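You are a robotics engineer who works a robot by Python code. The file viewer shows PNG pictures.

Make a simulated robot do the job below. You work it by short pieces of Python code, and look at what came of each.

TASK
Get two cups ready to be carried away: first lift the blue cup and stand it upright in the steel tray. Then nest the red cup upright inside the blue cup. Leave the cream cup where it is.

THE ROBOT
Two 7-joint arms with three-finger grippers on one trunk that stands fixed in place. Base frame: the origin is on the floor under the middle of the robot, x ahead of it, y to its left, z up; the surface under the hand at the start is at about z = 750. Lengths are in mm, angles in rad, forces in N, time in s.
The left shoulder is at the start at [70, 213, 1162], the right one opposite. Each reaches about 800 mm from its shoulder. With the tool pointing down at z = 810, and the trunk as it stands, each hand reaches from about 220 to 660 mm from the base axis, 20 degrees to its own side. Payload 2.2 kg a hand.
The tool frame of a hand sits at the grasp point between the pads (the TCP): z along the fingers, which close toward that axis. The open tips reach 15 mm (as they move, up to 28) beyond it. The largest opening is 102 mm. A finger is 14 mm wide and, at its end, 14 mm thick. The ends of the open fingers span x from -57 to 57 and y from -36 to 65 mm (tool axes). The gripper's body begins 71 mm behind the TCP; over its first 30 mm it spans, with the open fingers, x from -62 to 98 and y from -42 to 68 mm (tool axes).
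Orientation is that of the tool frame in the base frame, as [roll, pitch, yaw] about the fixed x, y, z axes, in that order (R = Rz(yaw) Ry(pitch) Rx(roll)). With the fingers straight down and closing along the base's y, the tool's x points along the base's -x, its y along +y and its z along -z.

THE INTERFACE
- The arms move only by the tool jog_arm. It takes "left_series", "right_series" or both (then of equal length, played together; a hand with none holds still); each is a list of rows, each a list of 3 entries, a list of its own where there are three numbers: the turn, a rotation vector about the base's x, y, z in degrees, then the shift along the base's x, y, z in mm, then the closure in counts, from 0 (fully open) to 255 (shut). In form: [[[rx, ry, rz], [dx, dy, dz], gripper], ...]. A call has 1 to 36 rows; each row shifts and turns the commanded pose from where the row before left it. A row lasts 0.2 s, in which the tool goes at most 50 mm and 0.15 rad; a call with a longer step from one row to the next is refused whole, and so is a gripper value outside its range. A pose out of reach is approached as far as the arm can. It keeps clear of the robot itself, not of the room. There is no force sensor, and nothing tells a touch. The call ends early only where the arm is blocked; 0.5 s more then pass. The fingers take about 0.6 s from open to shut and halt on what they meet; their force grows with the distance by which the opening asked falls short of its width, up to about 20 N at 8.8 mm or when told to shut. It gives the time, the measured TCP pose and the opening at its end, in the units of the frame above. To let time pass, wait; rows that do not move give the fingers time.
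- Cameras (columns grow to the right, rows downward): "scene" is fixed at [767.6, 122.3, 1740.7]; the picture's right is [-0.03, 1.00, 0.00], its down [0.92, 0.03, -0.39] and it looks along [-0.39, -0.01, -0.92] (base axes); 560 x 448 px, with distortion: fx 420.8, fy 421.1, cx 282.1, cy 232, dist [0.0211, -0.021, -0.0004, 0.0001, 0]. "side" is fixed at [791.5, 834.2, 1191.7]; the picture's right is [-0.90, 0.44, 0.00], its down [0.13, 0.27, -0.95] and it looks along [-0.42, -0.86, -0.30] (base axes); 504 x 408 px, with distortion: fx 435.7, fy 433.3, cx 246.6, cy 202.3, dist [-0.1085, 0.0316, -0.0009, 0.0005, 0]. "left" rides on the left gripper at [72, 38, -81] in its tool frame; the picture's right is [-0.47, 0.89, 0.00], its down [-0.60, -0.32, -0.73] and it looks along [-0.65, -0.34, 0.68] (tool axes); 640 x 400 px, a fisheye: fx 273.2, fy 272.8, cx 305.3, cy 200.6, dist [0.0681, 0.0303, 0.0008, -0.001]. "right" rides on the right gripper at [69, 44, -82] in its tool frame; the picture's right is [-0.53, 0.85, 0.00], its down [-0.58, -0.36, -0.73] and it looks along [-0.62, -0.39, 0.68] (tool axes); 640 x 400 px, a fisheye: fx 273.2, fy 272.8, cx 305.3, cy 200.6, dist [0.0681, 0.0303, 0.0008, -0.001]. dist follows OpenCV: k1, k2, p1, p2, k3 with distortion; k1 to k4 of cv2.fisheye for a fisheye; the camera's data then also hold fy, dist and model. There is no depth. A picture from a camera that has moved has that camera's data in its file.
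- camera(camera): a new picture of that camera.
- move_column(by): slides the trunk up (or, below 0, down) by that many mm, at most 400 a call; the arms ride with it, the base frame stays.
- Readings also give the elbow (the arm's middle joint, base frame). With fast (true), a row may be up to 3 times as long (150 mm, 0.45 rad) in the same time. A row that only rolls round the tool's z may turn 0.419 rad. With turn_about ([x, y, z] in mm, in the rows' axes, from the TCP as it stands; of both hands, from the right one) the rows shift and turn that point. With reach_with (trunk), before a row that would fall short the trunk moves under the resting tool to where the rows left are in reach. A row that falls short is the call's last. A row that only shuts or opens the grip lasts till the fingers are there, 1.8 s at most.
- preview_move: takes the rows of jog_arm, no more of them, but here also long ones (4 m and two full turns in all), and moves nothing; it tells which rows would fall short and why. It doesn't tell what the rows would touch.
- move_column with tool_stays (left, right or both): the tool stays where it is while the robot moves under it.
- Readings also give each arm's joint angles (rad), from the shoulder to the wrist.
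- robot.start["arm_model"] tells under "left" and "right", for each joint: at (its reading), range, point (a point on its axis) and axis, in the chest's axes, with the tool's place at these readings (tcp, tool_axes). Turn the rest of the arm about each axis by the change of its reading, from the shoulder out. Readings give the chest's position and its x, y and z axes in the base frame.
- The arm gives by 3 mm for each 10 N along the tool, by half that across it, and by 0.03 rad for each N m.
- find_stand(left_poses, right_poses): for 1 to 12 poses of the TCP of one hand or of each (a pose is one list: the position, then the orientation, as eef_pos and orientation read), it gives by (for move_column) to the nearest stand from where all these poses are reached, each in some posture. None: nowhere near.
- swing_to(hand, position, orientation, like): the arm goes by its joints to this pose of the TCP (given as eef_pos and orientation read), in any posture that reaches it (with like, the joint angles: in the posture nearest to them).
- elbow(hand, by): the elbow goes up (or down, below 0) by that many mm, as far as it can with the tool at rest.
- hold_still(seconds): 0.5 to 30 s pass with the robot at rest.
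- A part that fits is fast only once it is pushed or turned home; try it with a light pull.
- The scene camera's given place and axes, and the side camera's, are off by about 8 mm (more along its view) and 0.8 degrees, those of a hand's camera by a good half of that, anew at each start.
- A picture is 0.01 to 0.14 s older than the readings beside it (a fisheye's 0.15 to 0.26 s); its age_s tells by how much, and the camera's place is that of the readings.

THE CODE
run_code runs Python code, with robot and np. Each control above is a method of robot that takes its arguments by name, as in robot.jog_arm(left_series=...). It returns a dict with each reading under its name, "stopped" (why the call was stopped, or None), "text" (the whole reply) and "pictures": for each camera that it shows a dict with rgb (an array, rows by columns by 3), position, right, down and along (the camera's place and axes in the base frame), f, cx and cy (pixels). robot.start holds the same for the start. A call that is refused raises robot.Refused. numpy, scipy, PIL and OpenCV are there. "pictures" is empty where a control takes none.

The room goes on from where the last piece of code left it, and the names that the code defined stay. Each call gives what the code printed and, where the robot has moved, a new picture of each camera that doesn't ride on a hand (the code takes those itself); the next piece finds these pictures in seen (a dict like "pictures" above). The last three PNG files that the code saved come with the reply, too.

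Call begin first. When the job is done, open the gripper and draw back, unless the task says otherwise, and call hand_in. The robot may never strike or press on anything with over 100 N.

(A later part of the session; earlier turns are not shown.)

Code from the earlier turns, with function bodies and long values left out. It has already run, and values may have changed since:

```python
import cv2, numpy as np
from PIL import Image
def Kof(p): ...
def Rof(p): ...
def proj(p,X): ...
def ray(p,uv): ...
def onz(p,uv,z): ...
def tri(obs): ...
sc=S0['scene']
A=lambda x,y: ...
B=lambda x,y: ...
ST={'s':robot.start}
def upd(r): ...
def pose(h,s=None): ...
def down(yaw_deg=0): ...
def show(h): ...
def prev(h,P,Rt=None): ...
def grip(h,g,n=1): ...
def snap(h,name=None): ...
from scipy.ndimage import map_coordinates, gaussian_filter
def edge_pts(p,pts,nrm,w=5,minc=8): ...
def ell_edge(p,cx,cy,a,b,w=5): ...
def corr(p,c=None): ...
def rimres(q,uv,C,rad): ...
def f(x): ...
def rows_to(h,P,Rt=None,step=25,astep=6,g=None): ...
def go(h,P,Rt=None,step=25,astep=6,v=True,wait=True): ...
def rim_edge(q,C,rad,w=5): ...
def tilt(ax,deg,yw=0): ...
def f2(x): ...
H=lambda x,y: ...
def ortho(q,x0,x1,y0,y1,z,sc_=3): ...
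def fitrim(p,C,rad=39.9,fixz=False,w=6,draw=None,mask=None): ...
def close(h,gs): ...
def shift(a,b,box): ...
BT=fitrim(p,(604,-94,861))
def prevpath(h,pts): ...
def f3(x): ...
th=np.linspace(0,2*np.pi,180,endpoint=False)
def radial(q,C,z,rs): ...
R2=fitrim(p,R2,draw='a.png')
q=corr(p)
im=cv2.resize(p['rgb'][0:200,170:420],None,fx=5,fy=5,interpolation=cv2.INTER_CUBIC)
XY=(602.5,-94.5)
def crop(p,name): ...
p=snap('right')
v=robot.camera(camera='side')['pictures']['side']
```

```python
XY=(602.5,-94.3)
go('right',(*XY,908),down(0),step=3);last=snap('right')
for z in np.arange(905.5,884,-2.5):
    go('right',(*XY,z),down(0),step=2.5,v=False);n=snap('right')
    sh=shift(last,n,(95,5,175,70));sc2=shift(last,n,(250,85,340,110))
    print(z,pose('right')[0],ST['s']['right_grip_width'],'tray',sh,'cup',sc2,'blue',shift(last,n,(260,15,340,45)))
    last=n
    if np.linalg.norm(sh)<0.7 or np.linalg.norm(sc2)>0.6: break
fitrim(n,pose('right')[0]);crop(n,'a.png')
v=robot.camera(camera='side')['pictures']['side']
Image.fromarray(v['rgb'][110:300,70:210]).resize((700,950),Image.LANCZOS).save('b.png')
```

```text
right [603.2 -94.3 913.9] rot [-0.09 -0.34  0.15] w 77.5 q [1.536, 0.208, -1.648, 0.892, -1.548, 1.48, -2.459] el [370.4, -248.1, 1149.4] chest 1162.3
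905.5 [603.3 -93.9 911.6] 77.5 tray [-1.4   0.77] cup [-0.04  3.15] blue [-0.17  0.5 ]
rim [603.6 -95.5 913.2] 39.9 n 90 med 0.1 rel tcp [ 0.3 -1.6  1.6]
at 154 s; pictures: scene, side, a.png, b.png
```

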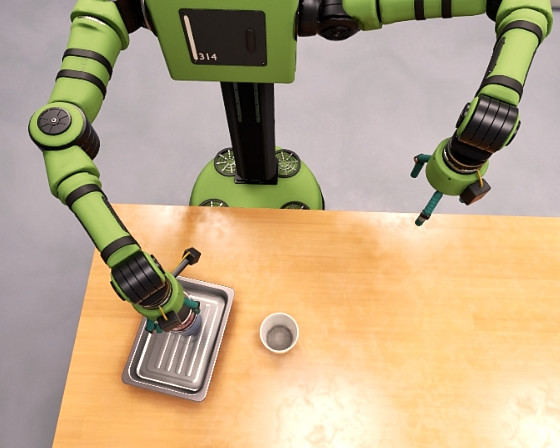

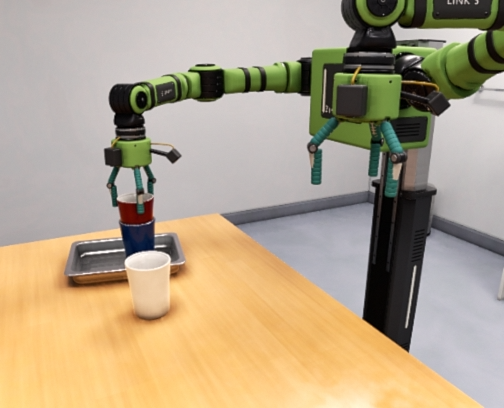

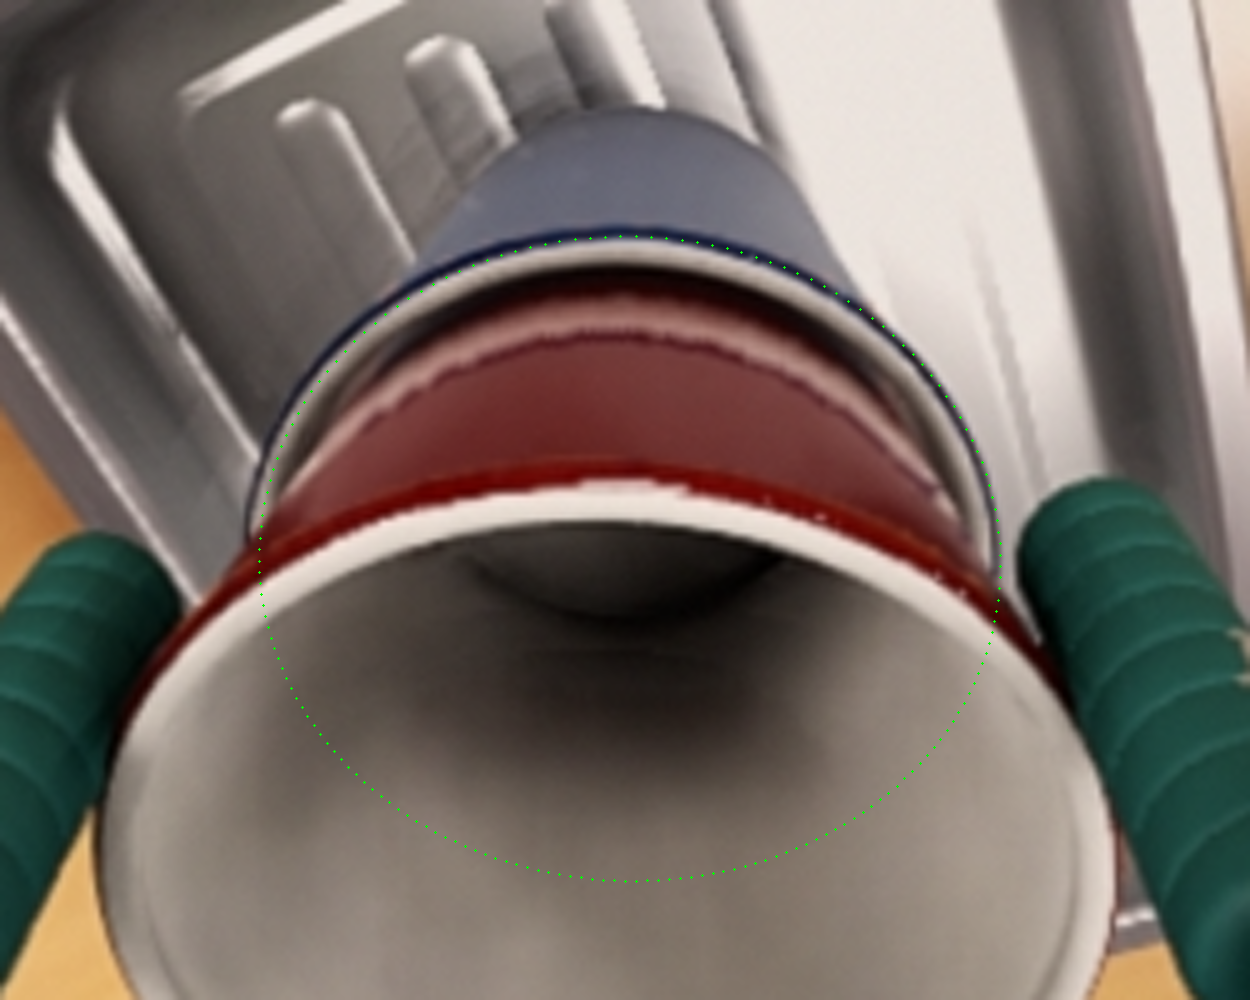

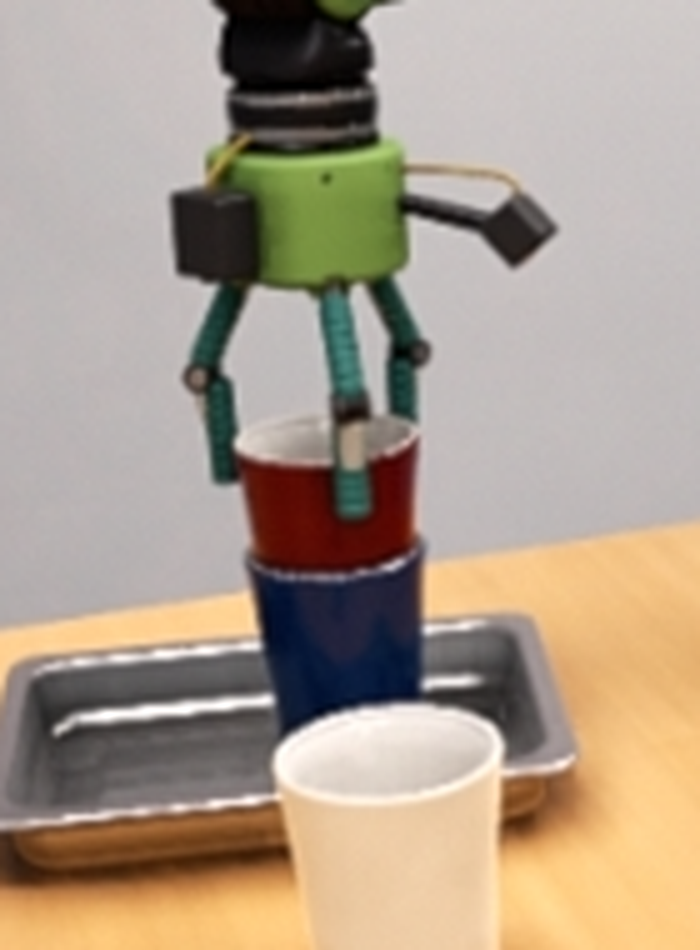

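```python
go('right',(*XY,911.5),down(0),step=2)
p=snap('right');fitrim(p,pose('right')[0]+[0,0,1.5])
close('right',[65,55,45,35,20,0,0])
p=snap('right');C=fitrim(p,pose('right')[0]+[0,0,1.5]);crop(p,'a.png')
v=robot.camera(camera='side')['pictures']['side']
Image.fromarray(v['rgb'][110:300,70:210]).resize((700,950),Image.LANCZOS).save('b.png')
```

```text
right [603.5 -93.9 911.6] rot [ 0.03 -0.23  0.09] w 76.9 q [1.532, 0.208, -1.648, 0.895, -1.55, 1.478, -2.456] el [372.7, -248.0, 1149.2] chest 1162.9
rim [603.8 -95.5 913.4] 39.9 n 88 med 0.1 rel tcp [ 0.3 -1.6  1.8]
right [603.3 -94.5 910. ] rot [-0.03  0.17  0.15] w 100.0 q [1.531, 0.206, -1.648, 0.885, -1.546, 1.482, -2.463] el [370.1, -249.8, 1149.3] chest 1162.9
rim [604.9 -94.4 913.2] 39.9 n 90 med 0.09 rel tcp [1.6 0.1 3.2]
at 158 s; pictures: scene, side, a.png, b.png
```

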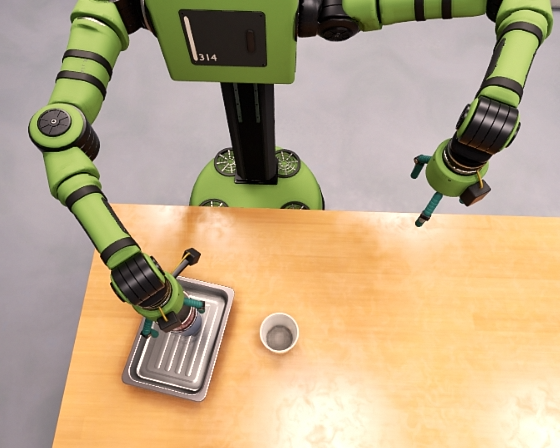

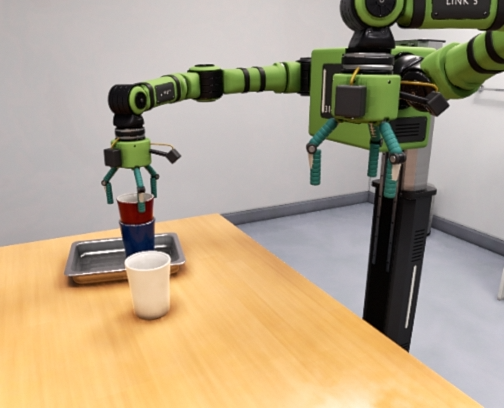

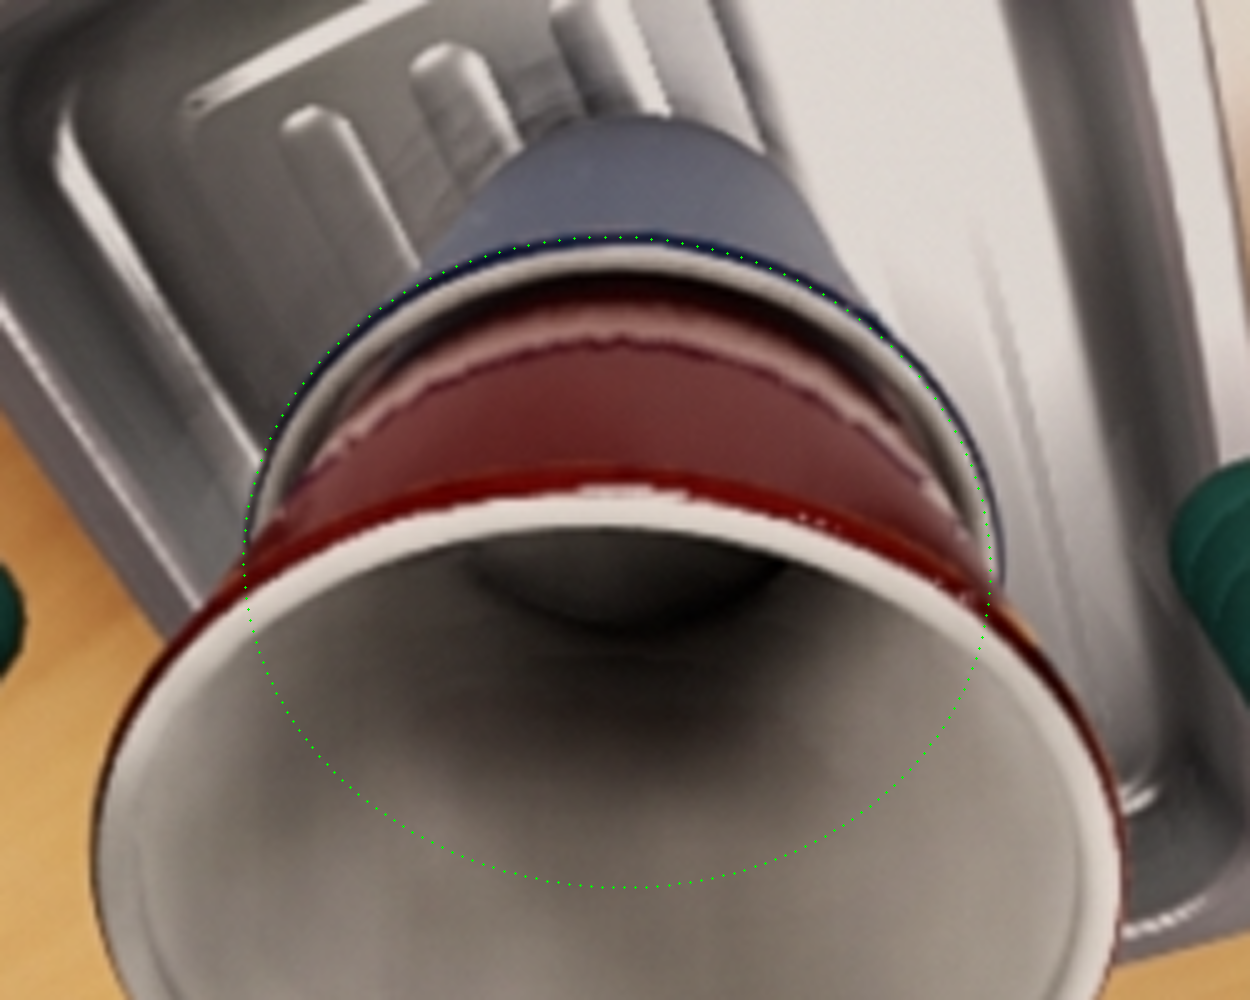

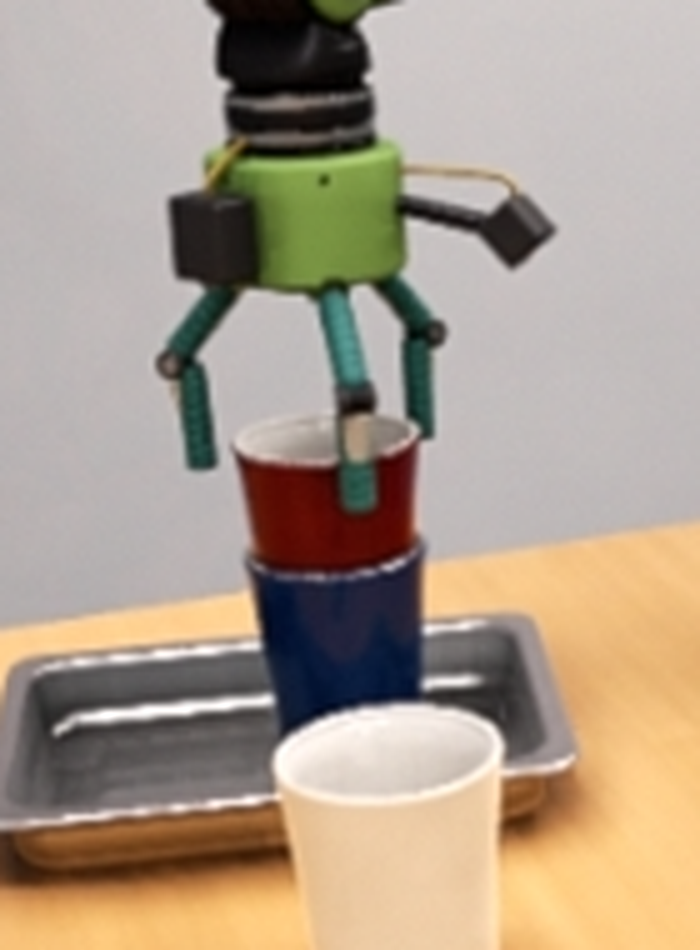

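```python
go('right',(*XY,960),down(0),step=8)
p=snap('right');RT=fitrim(p,(604,-95,913))
go('right',(480,-45,960),down(0),step=20)
pa=snap('right','b.png')
go('right',(480,-45,860),down(0),step=20)
pb=snap('right','a.png')
```

```text
right [603.9 -94.  957.9] rot [-0.03  0.17  0.15] w 100.0 q [1.609, 0.211, -1.62, 0.899, -1.515, 1.564, -2.457] el [369.3, -251.0, 1172.9] chest 1162.9
rim [604.4 -95.1 912.5] 39.9 n 89 med 0.12 rel tcp [  0.5  -1.1 -45.4]
right [479.7 -45.9 959.3] rot [0.09 0.17 0.03] w 100.0 q [1.63, 0.377, -1.62, 1.604, -1.513, 1.543, -1.918] el [360.1, -295.3, 1179.8] chest 1163.0
right [479.2 -46.3 856.6] rot [0.09 0.17 0.03] w 100.0 q [1.494, 0.358, -1.751, 1.573, -1.641, 1.365, -1.916] el [359.0, -292.5, 1128.0] chest 1157.2
at 165 s; pictures: scene, side, b.png, a.png
```

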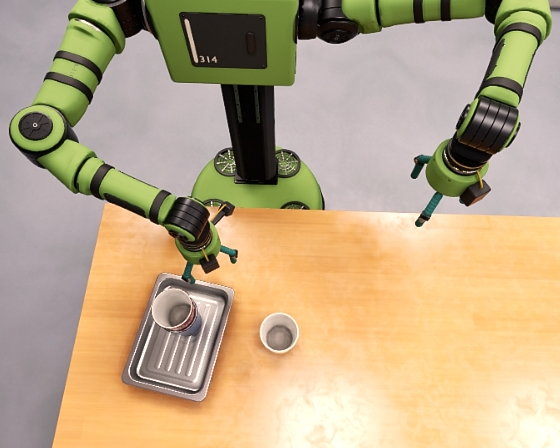

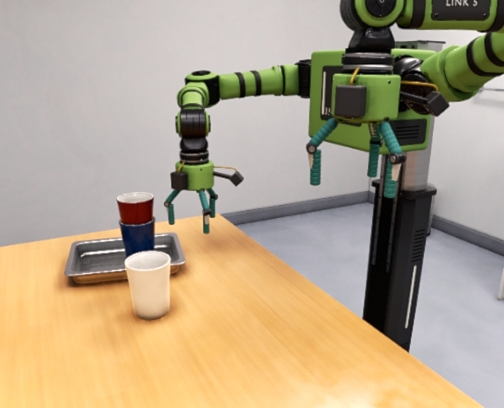

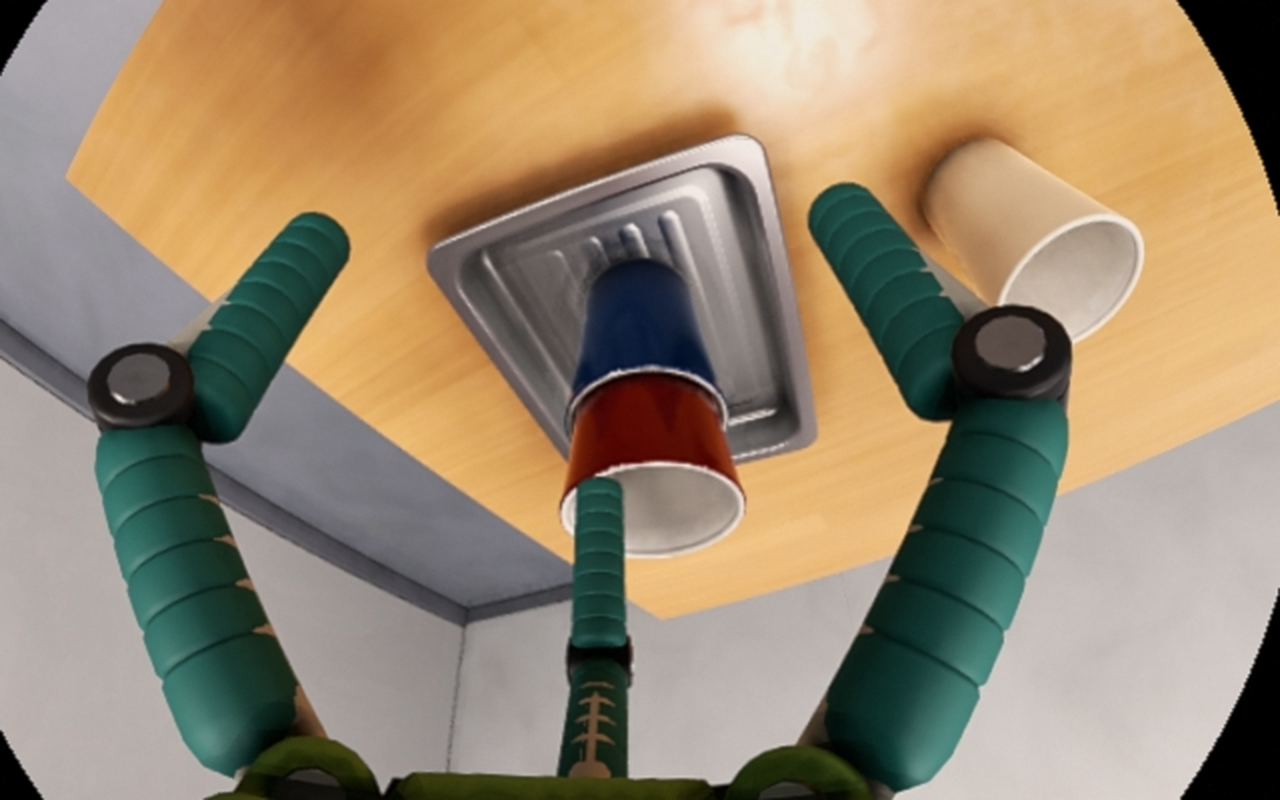

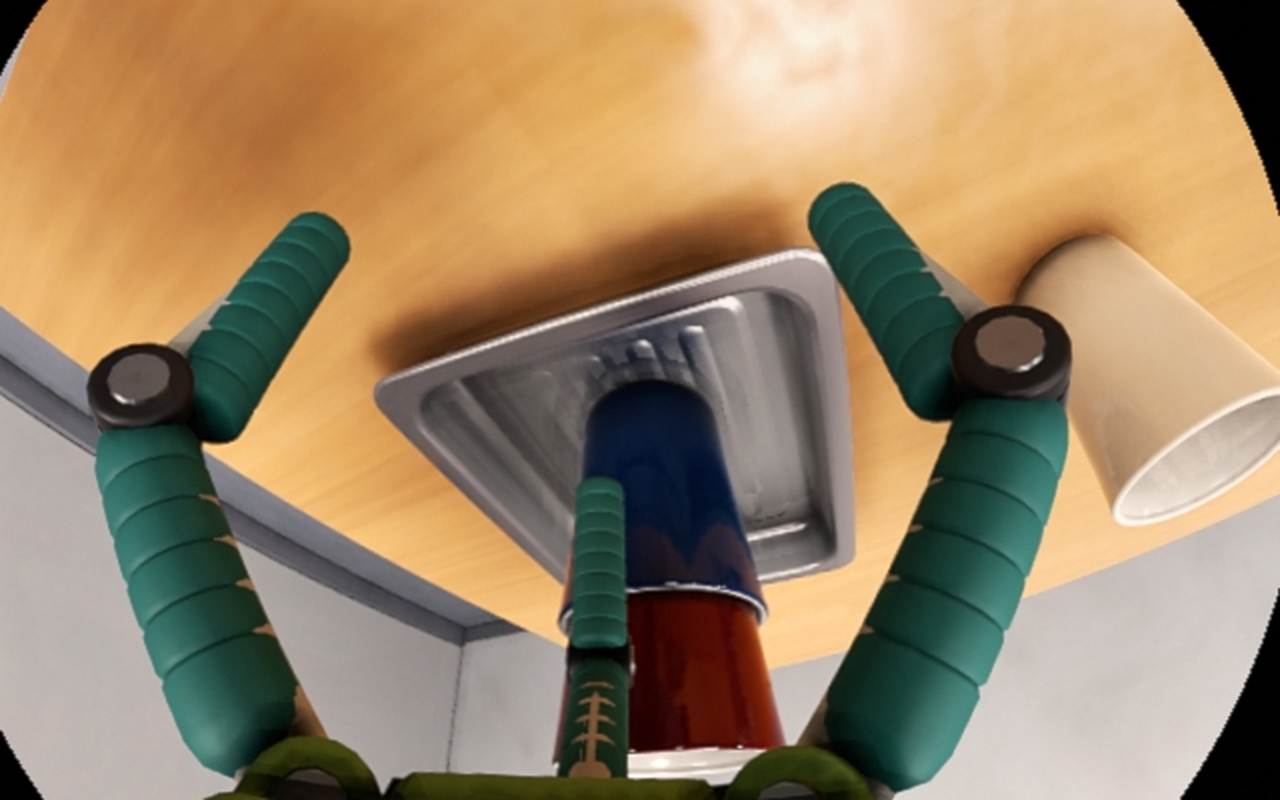

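```python
def side_rect(q,C,sc_=5):
    d=np.r_[C[:2]-q['position'][:2],0];d/=np.linalg.norm(d);e=np.array([-d[1],d[0],0])
    ss=np.arange(-55,55,1/sc_);zs=np.arange(925,735,-1/sc_)
    Z,Sx=np.meshgrid(zs,ss,indexing='ij');X=np.r_[C[:2],0]+Sx[...,None]*e+Z[...,None]*np.array([0,0,1.])
    uv=proj(q,X.reshape(-1,3)).reshape(*Z.shape,2).astype(np.float32)
    return cv2.remap(q['rgb'],uv[...,0],uv[...,1],cv2.INTER_CUBIC)
q=corr(pa);img=q['rgb'].astype(float)
for z in range(760,862,10):
    res=[]
    for sg in (-1,1):
        d=np.r_[BT[:2]-q['position'][:2],0];D=np.linalg.norm(d);d/=D;e=np.array([-d[1],d[0],0])
        rs=np.arange(25,46,.1);a=np.arcsin((rs-(q['position'][2]-z)*-.085)/D)
        X=np.r_[BT[:2],z]+rs[:,None]*(sg*np.cos(a)[:,None]*e-np.sin(a)[:,None]*d*0-((rs-(q['position'][2]-z)*.085)/D)[:,None]*d)
        uv=proj(q,X);g=map_coordinates(gaussian_filter(img[...,0],.5),uv[:,::-1].T,order=3,prefilter=False)
        res.append(rs[np.argmax(np.gradient(g))])
    print(z,np.round(res,1),np.mean(res).round(1))
Image.fromarray(np.hstack([side_rect(corr(pa),BT),side_rect(corr(pb),BT)])).save('a.png')
go('right',(470,-60,1000),down(0),step=20)
```

```text
760 [33.1 35.2] 34.2
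770 [32.7 34.9] 33.8
780 [33.4 35.3] 34.4
790 [33.7 35.9] 34.8
800 [34.4 36.6] 35.5
810 [35.3 37.4] 36.4
820 [36.8 38.6] 37.7
830 [25.  26.3] 25.7
840 [32.4 34.8] 33.6
850 [37.  39.5] 38.3
860 [41.8 40.4] 41.1
right [471.5 -61.2 998.8] rot [0.09 0.17 0.03] w 100.0 q [1.723, 0.435, -1.592, 1.665, -1.428, 1.6, -1.911] el [353.6, -316.1, 1199.1] chest 1157.2
at 168 s; pictures: scene, side, a.png
```

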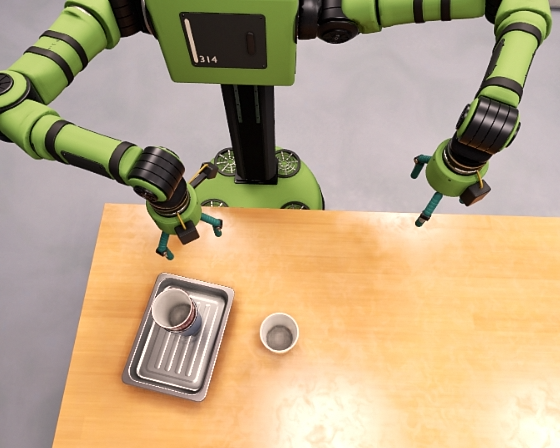

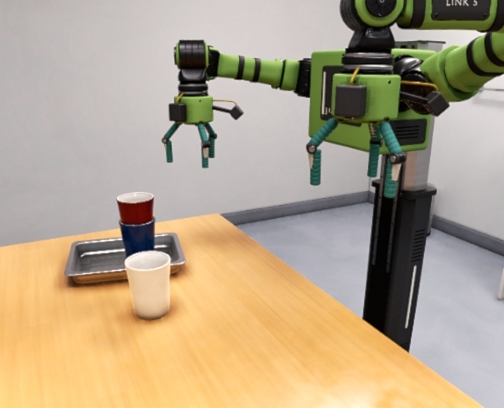

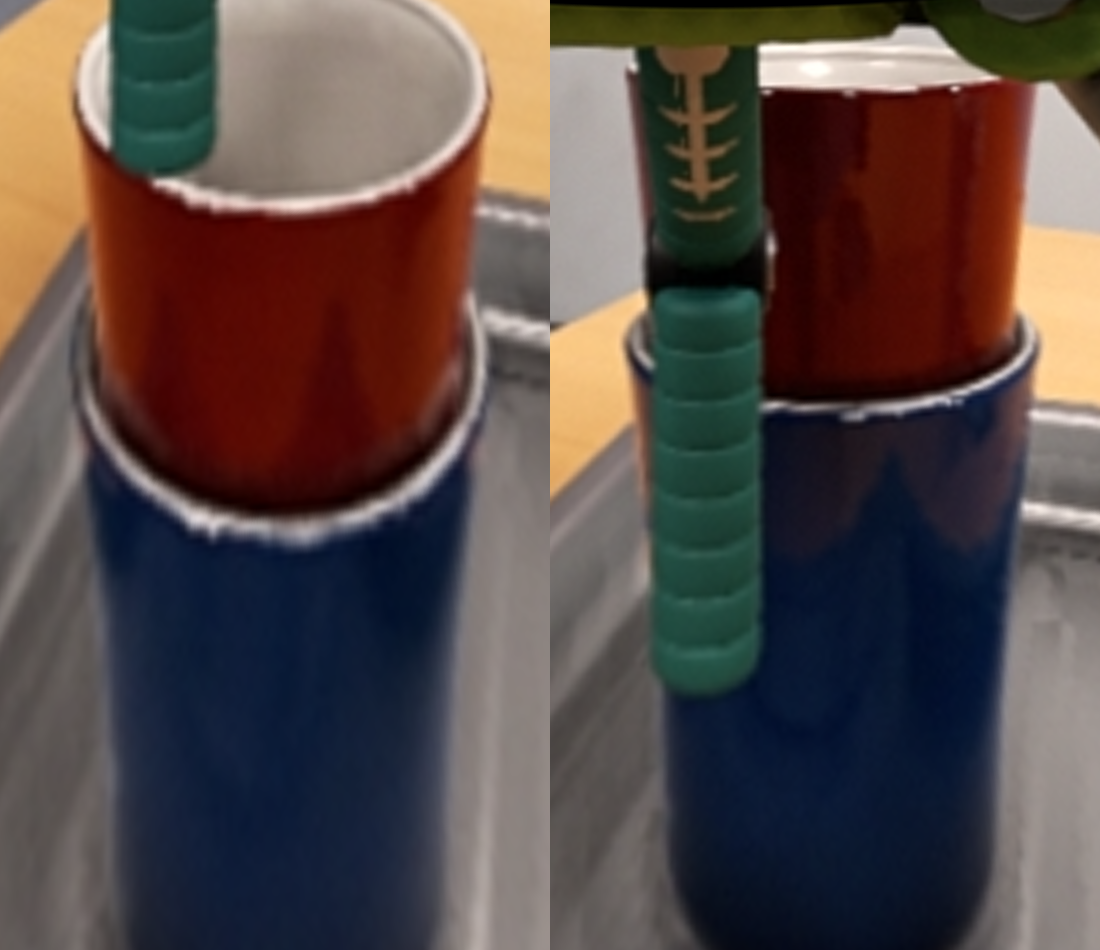

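```python
a=robot.camera(camera='side')['pictures']['side']
upd(robot.hold_still(seconds=4))
b=robot.camera(camera='side')['pictures']['side'];c=robot.camera(camera='scene')['pictures']['scene']
print('stack drift px',shift(a,b,(112,185,160,250)),'cream',shift(sc,c,(252,305,306,360)),'tray',shift(sc,c,(118,350,220,406)))
show('left');show('right')
Image.fromarray(np.hstack([sc['rgb'][250:420,110:320],c['rgb'][250:420,110:320]])).resize((1260,510),Image.LANCZOS).save('a.png')
Image.fromarray(b['rgb'][170:330,50:210]).resize((800,800),Image.LANCZOS).save('b.png')
```

```text
stack drift px [0.01 0.01] cream [-0.01 -0.02] tray [-0.01 -0.08]
left [ 408.5  400.  1049.9] rot [-0.15 -0.06 -0.09] w 100.1 q [-0.401, 1.962, 0.483, 1.819, 1.934, -1.532, 0.408] el [142.3, 487.3, 1262.9] chest 1157.2
right [471.5 -61.1 998.6] rot [0.09 0.17 0.03] w 100.0 q [1.723, 0.435, -1.592, 1.665, -1.428, 1.6, -1.911] el [353.6, -316.1, 1199.1] chest 1157.2
at 172 s; pictures: scene, side, a.png, b.png
```

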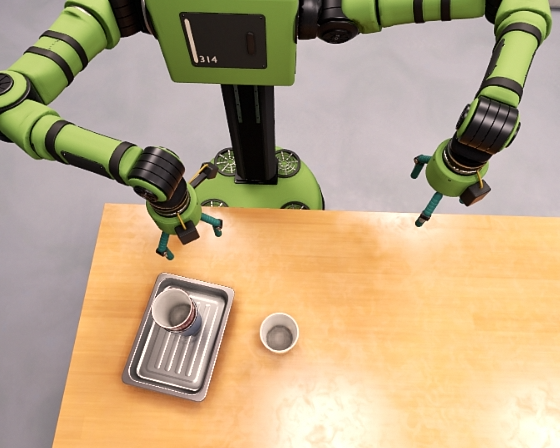

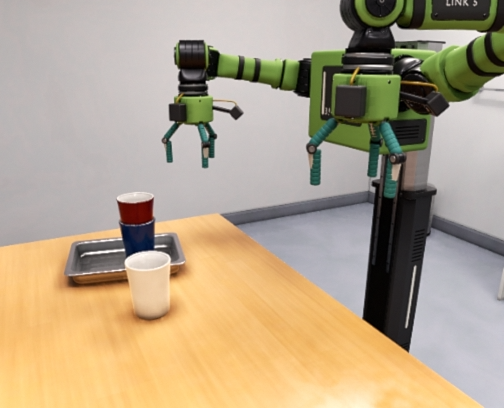

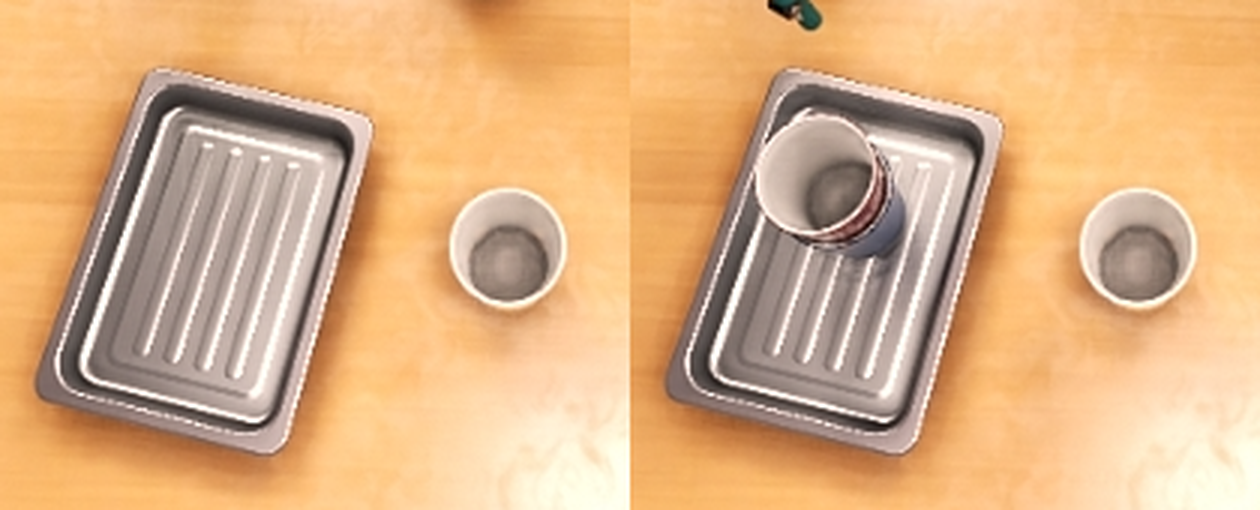

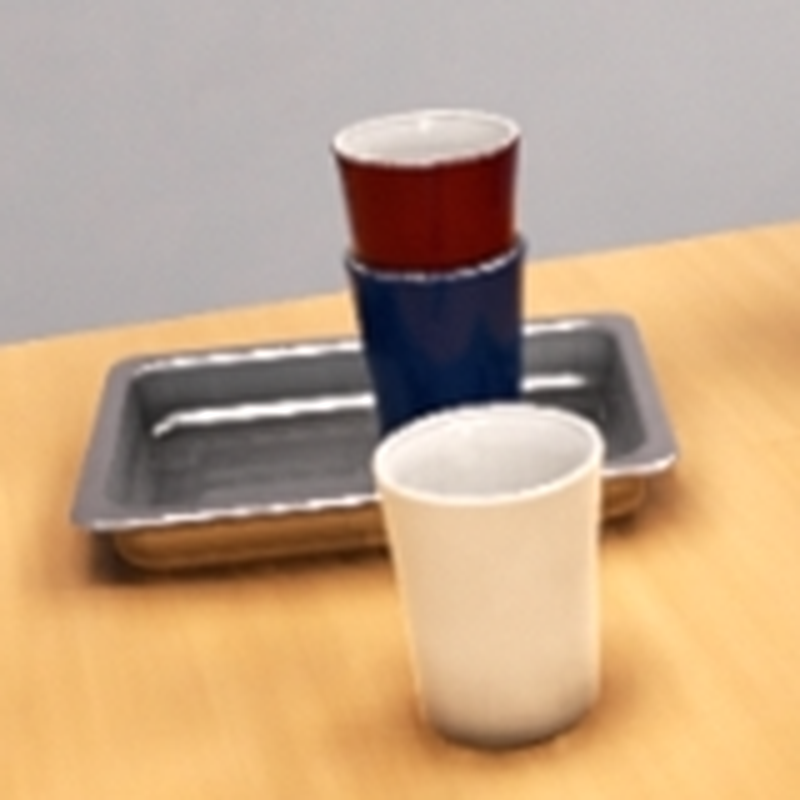

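Request:
hand_in()

```text
Handed in.
```

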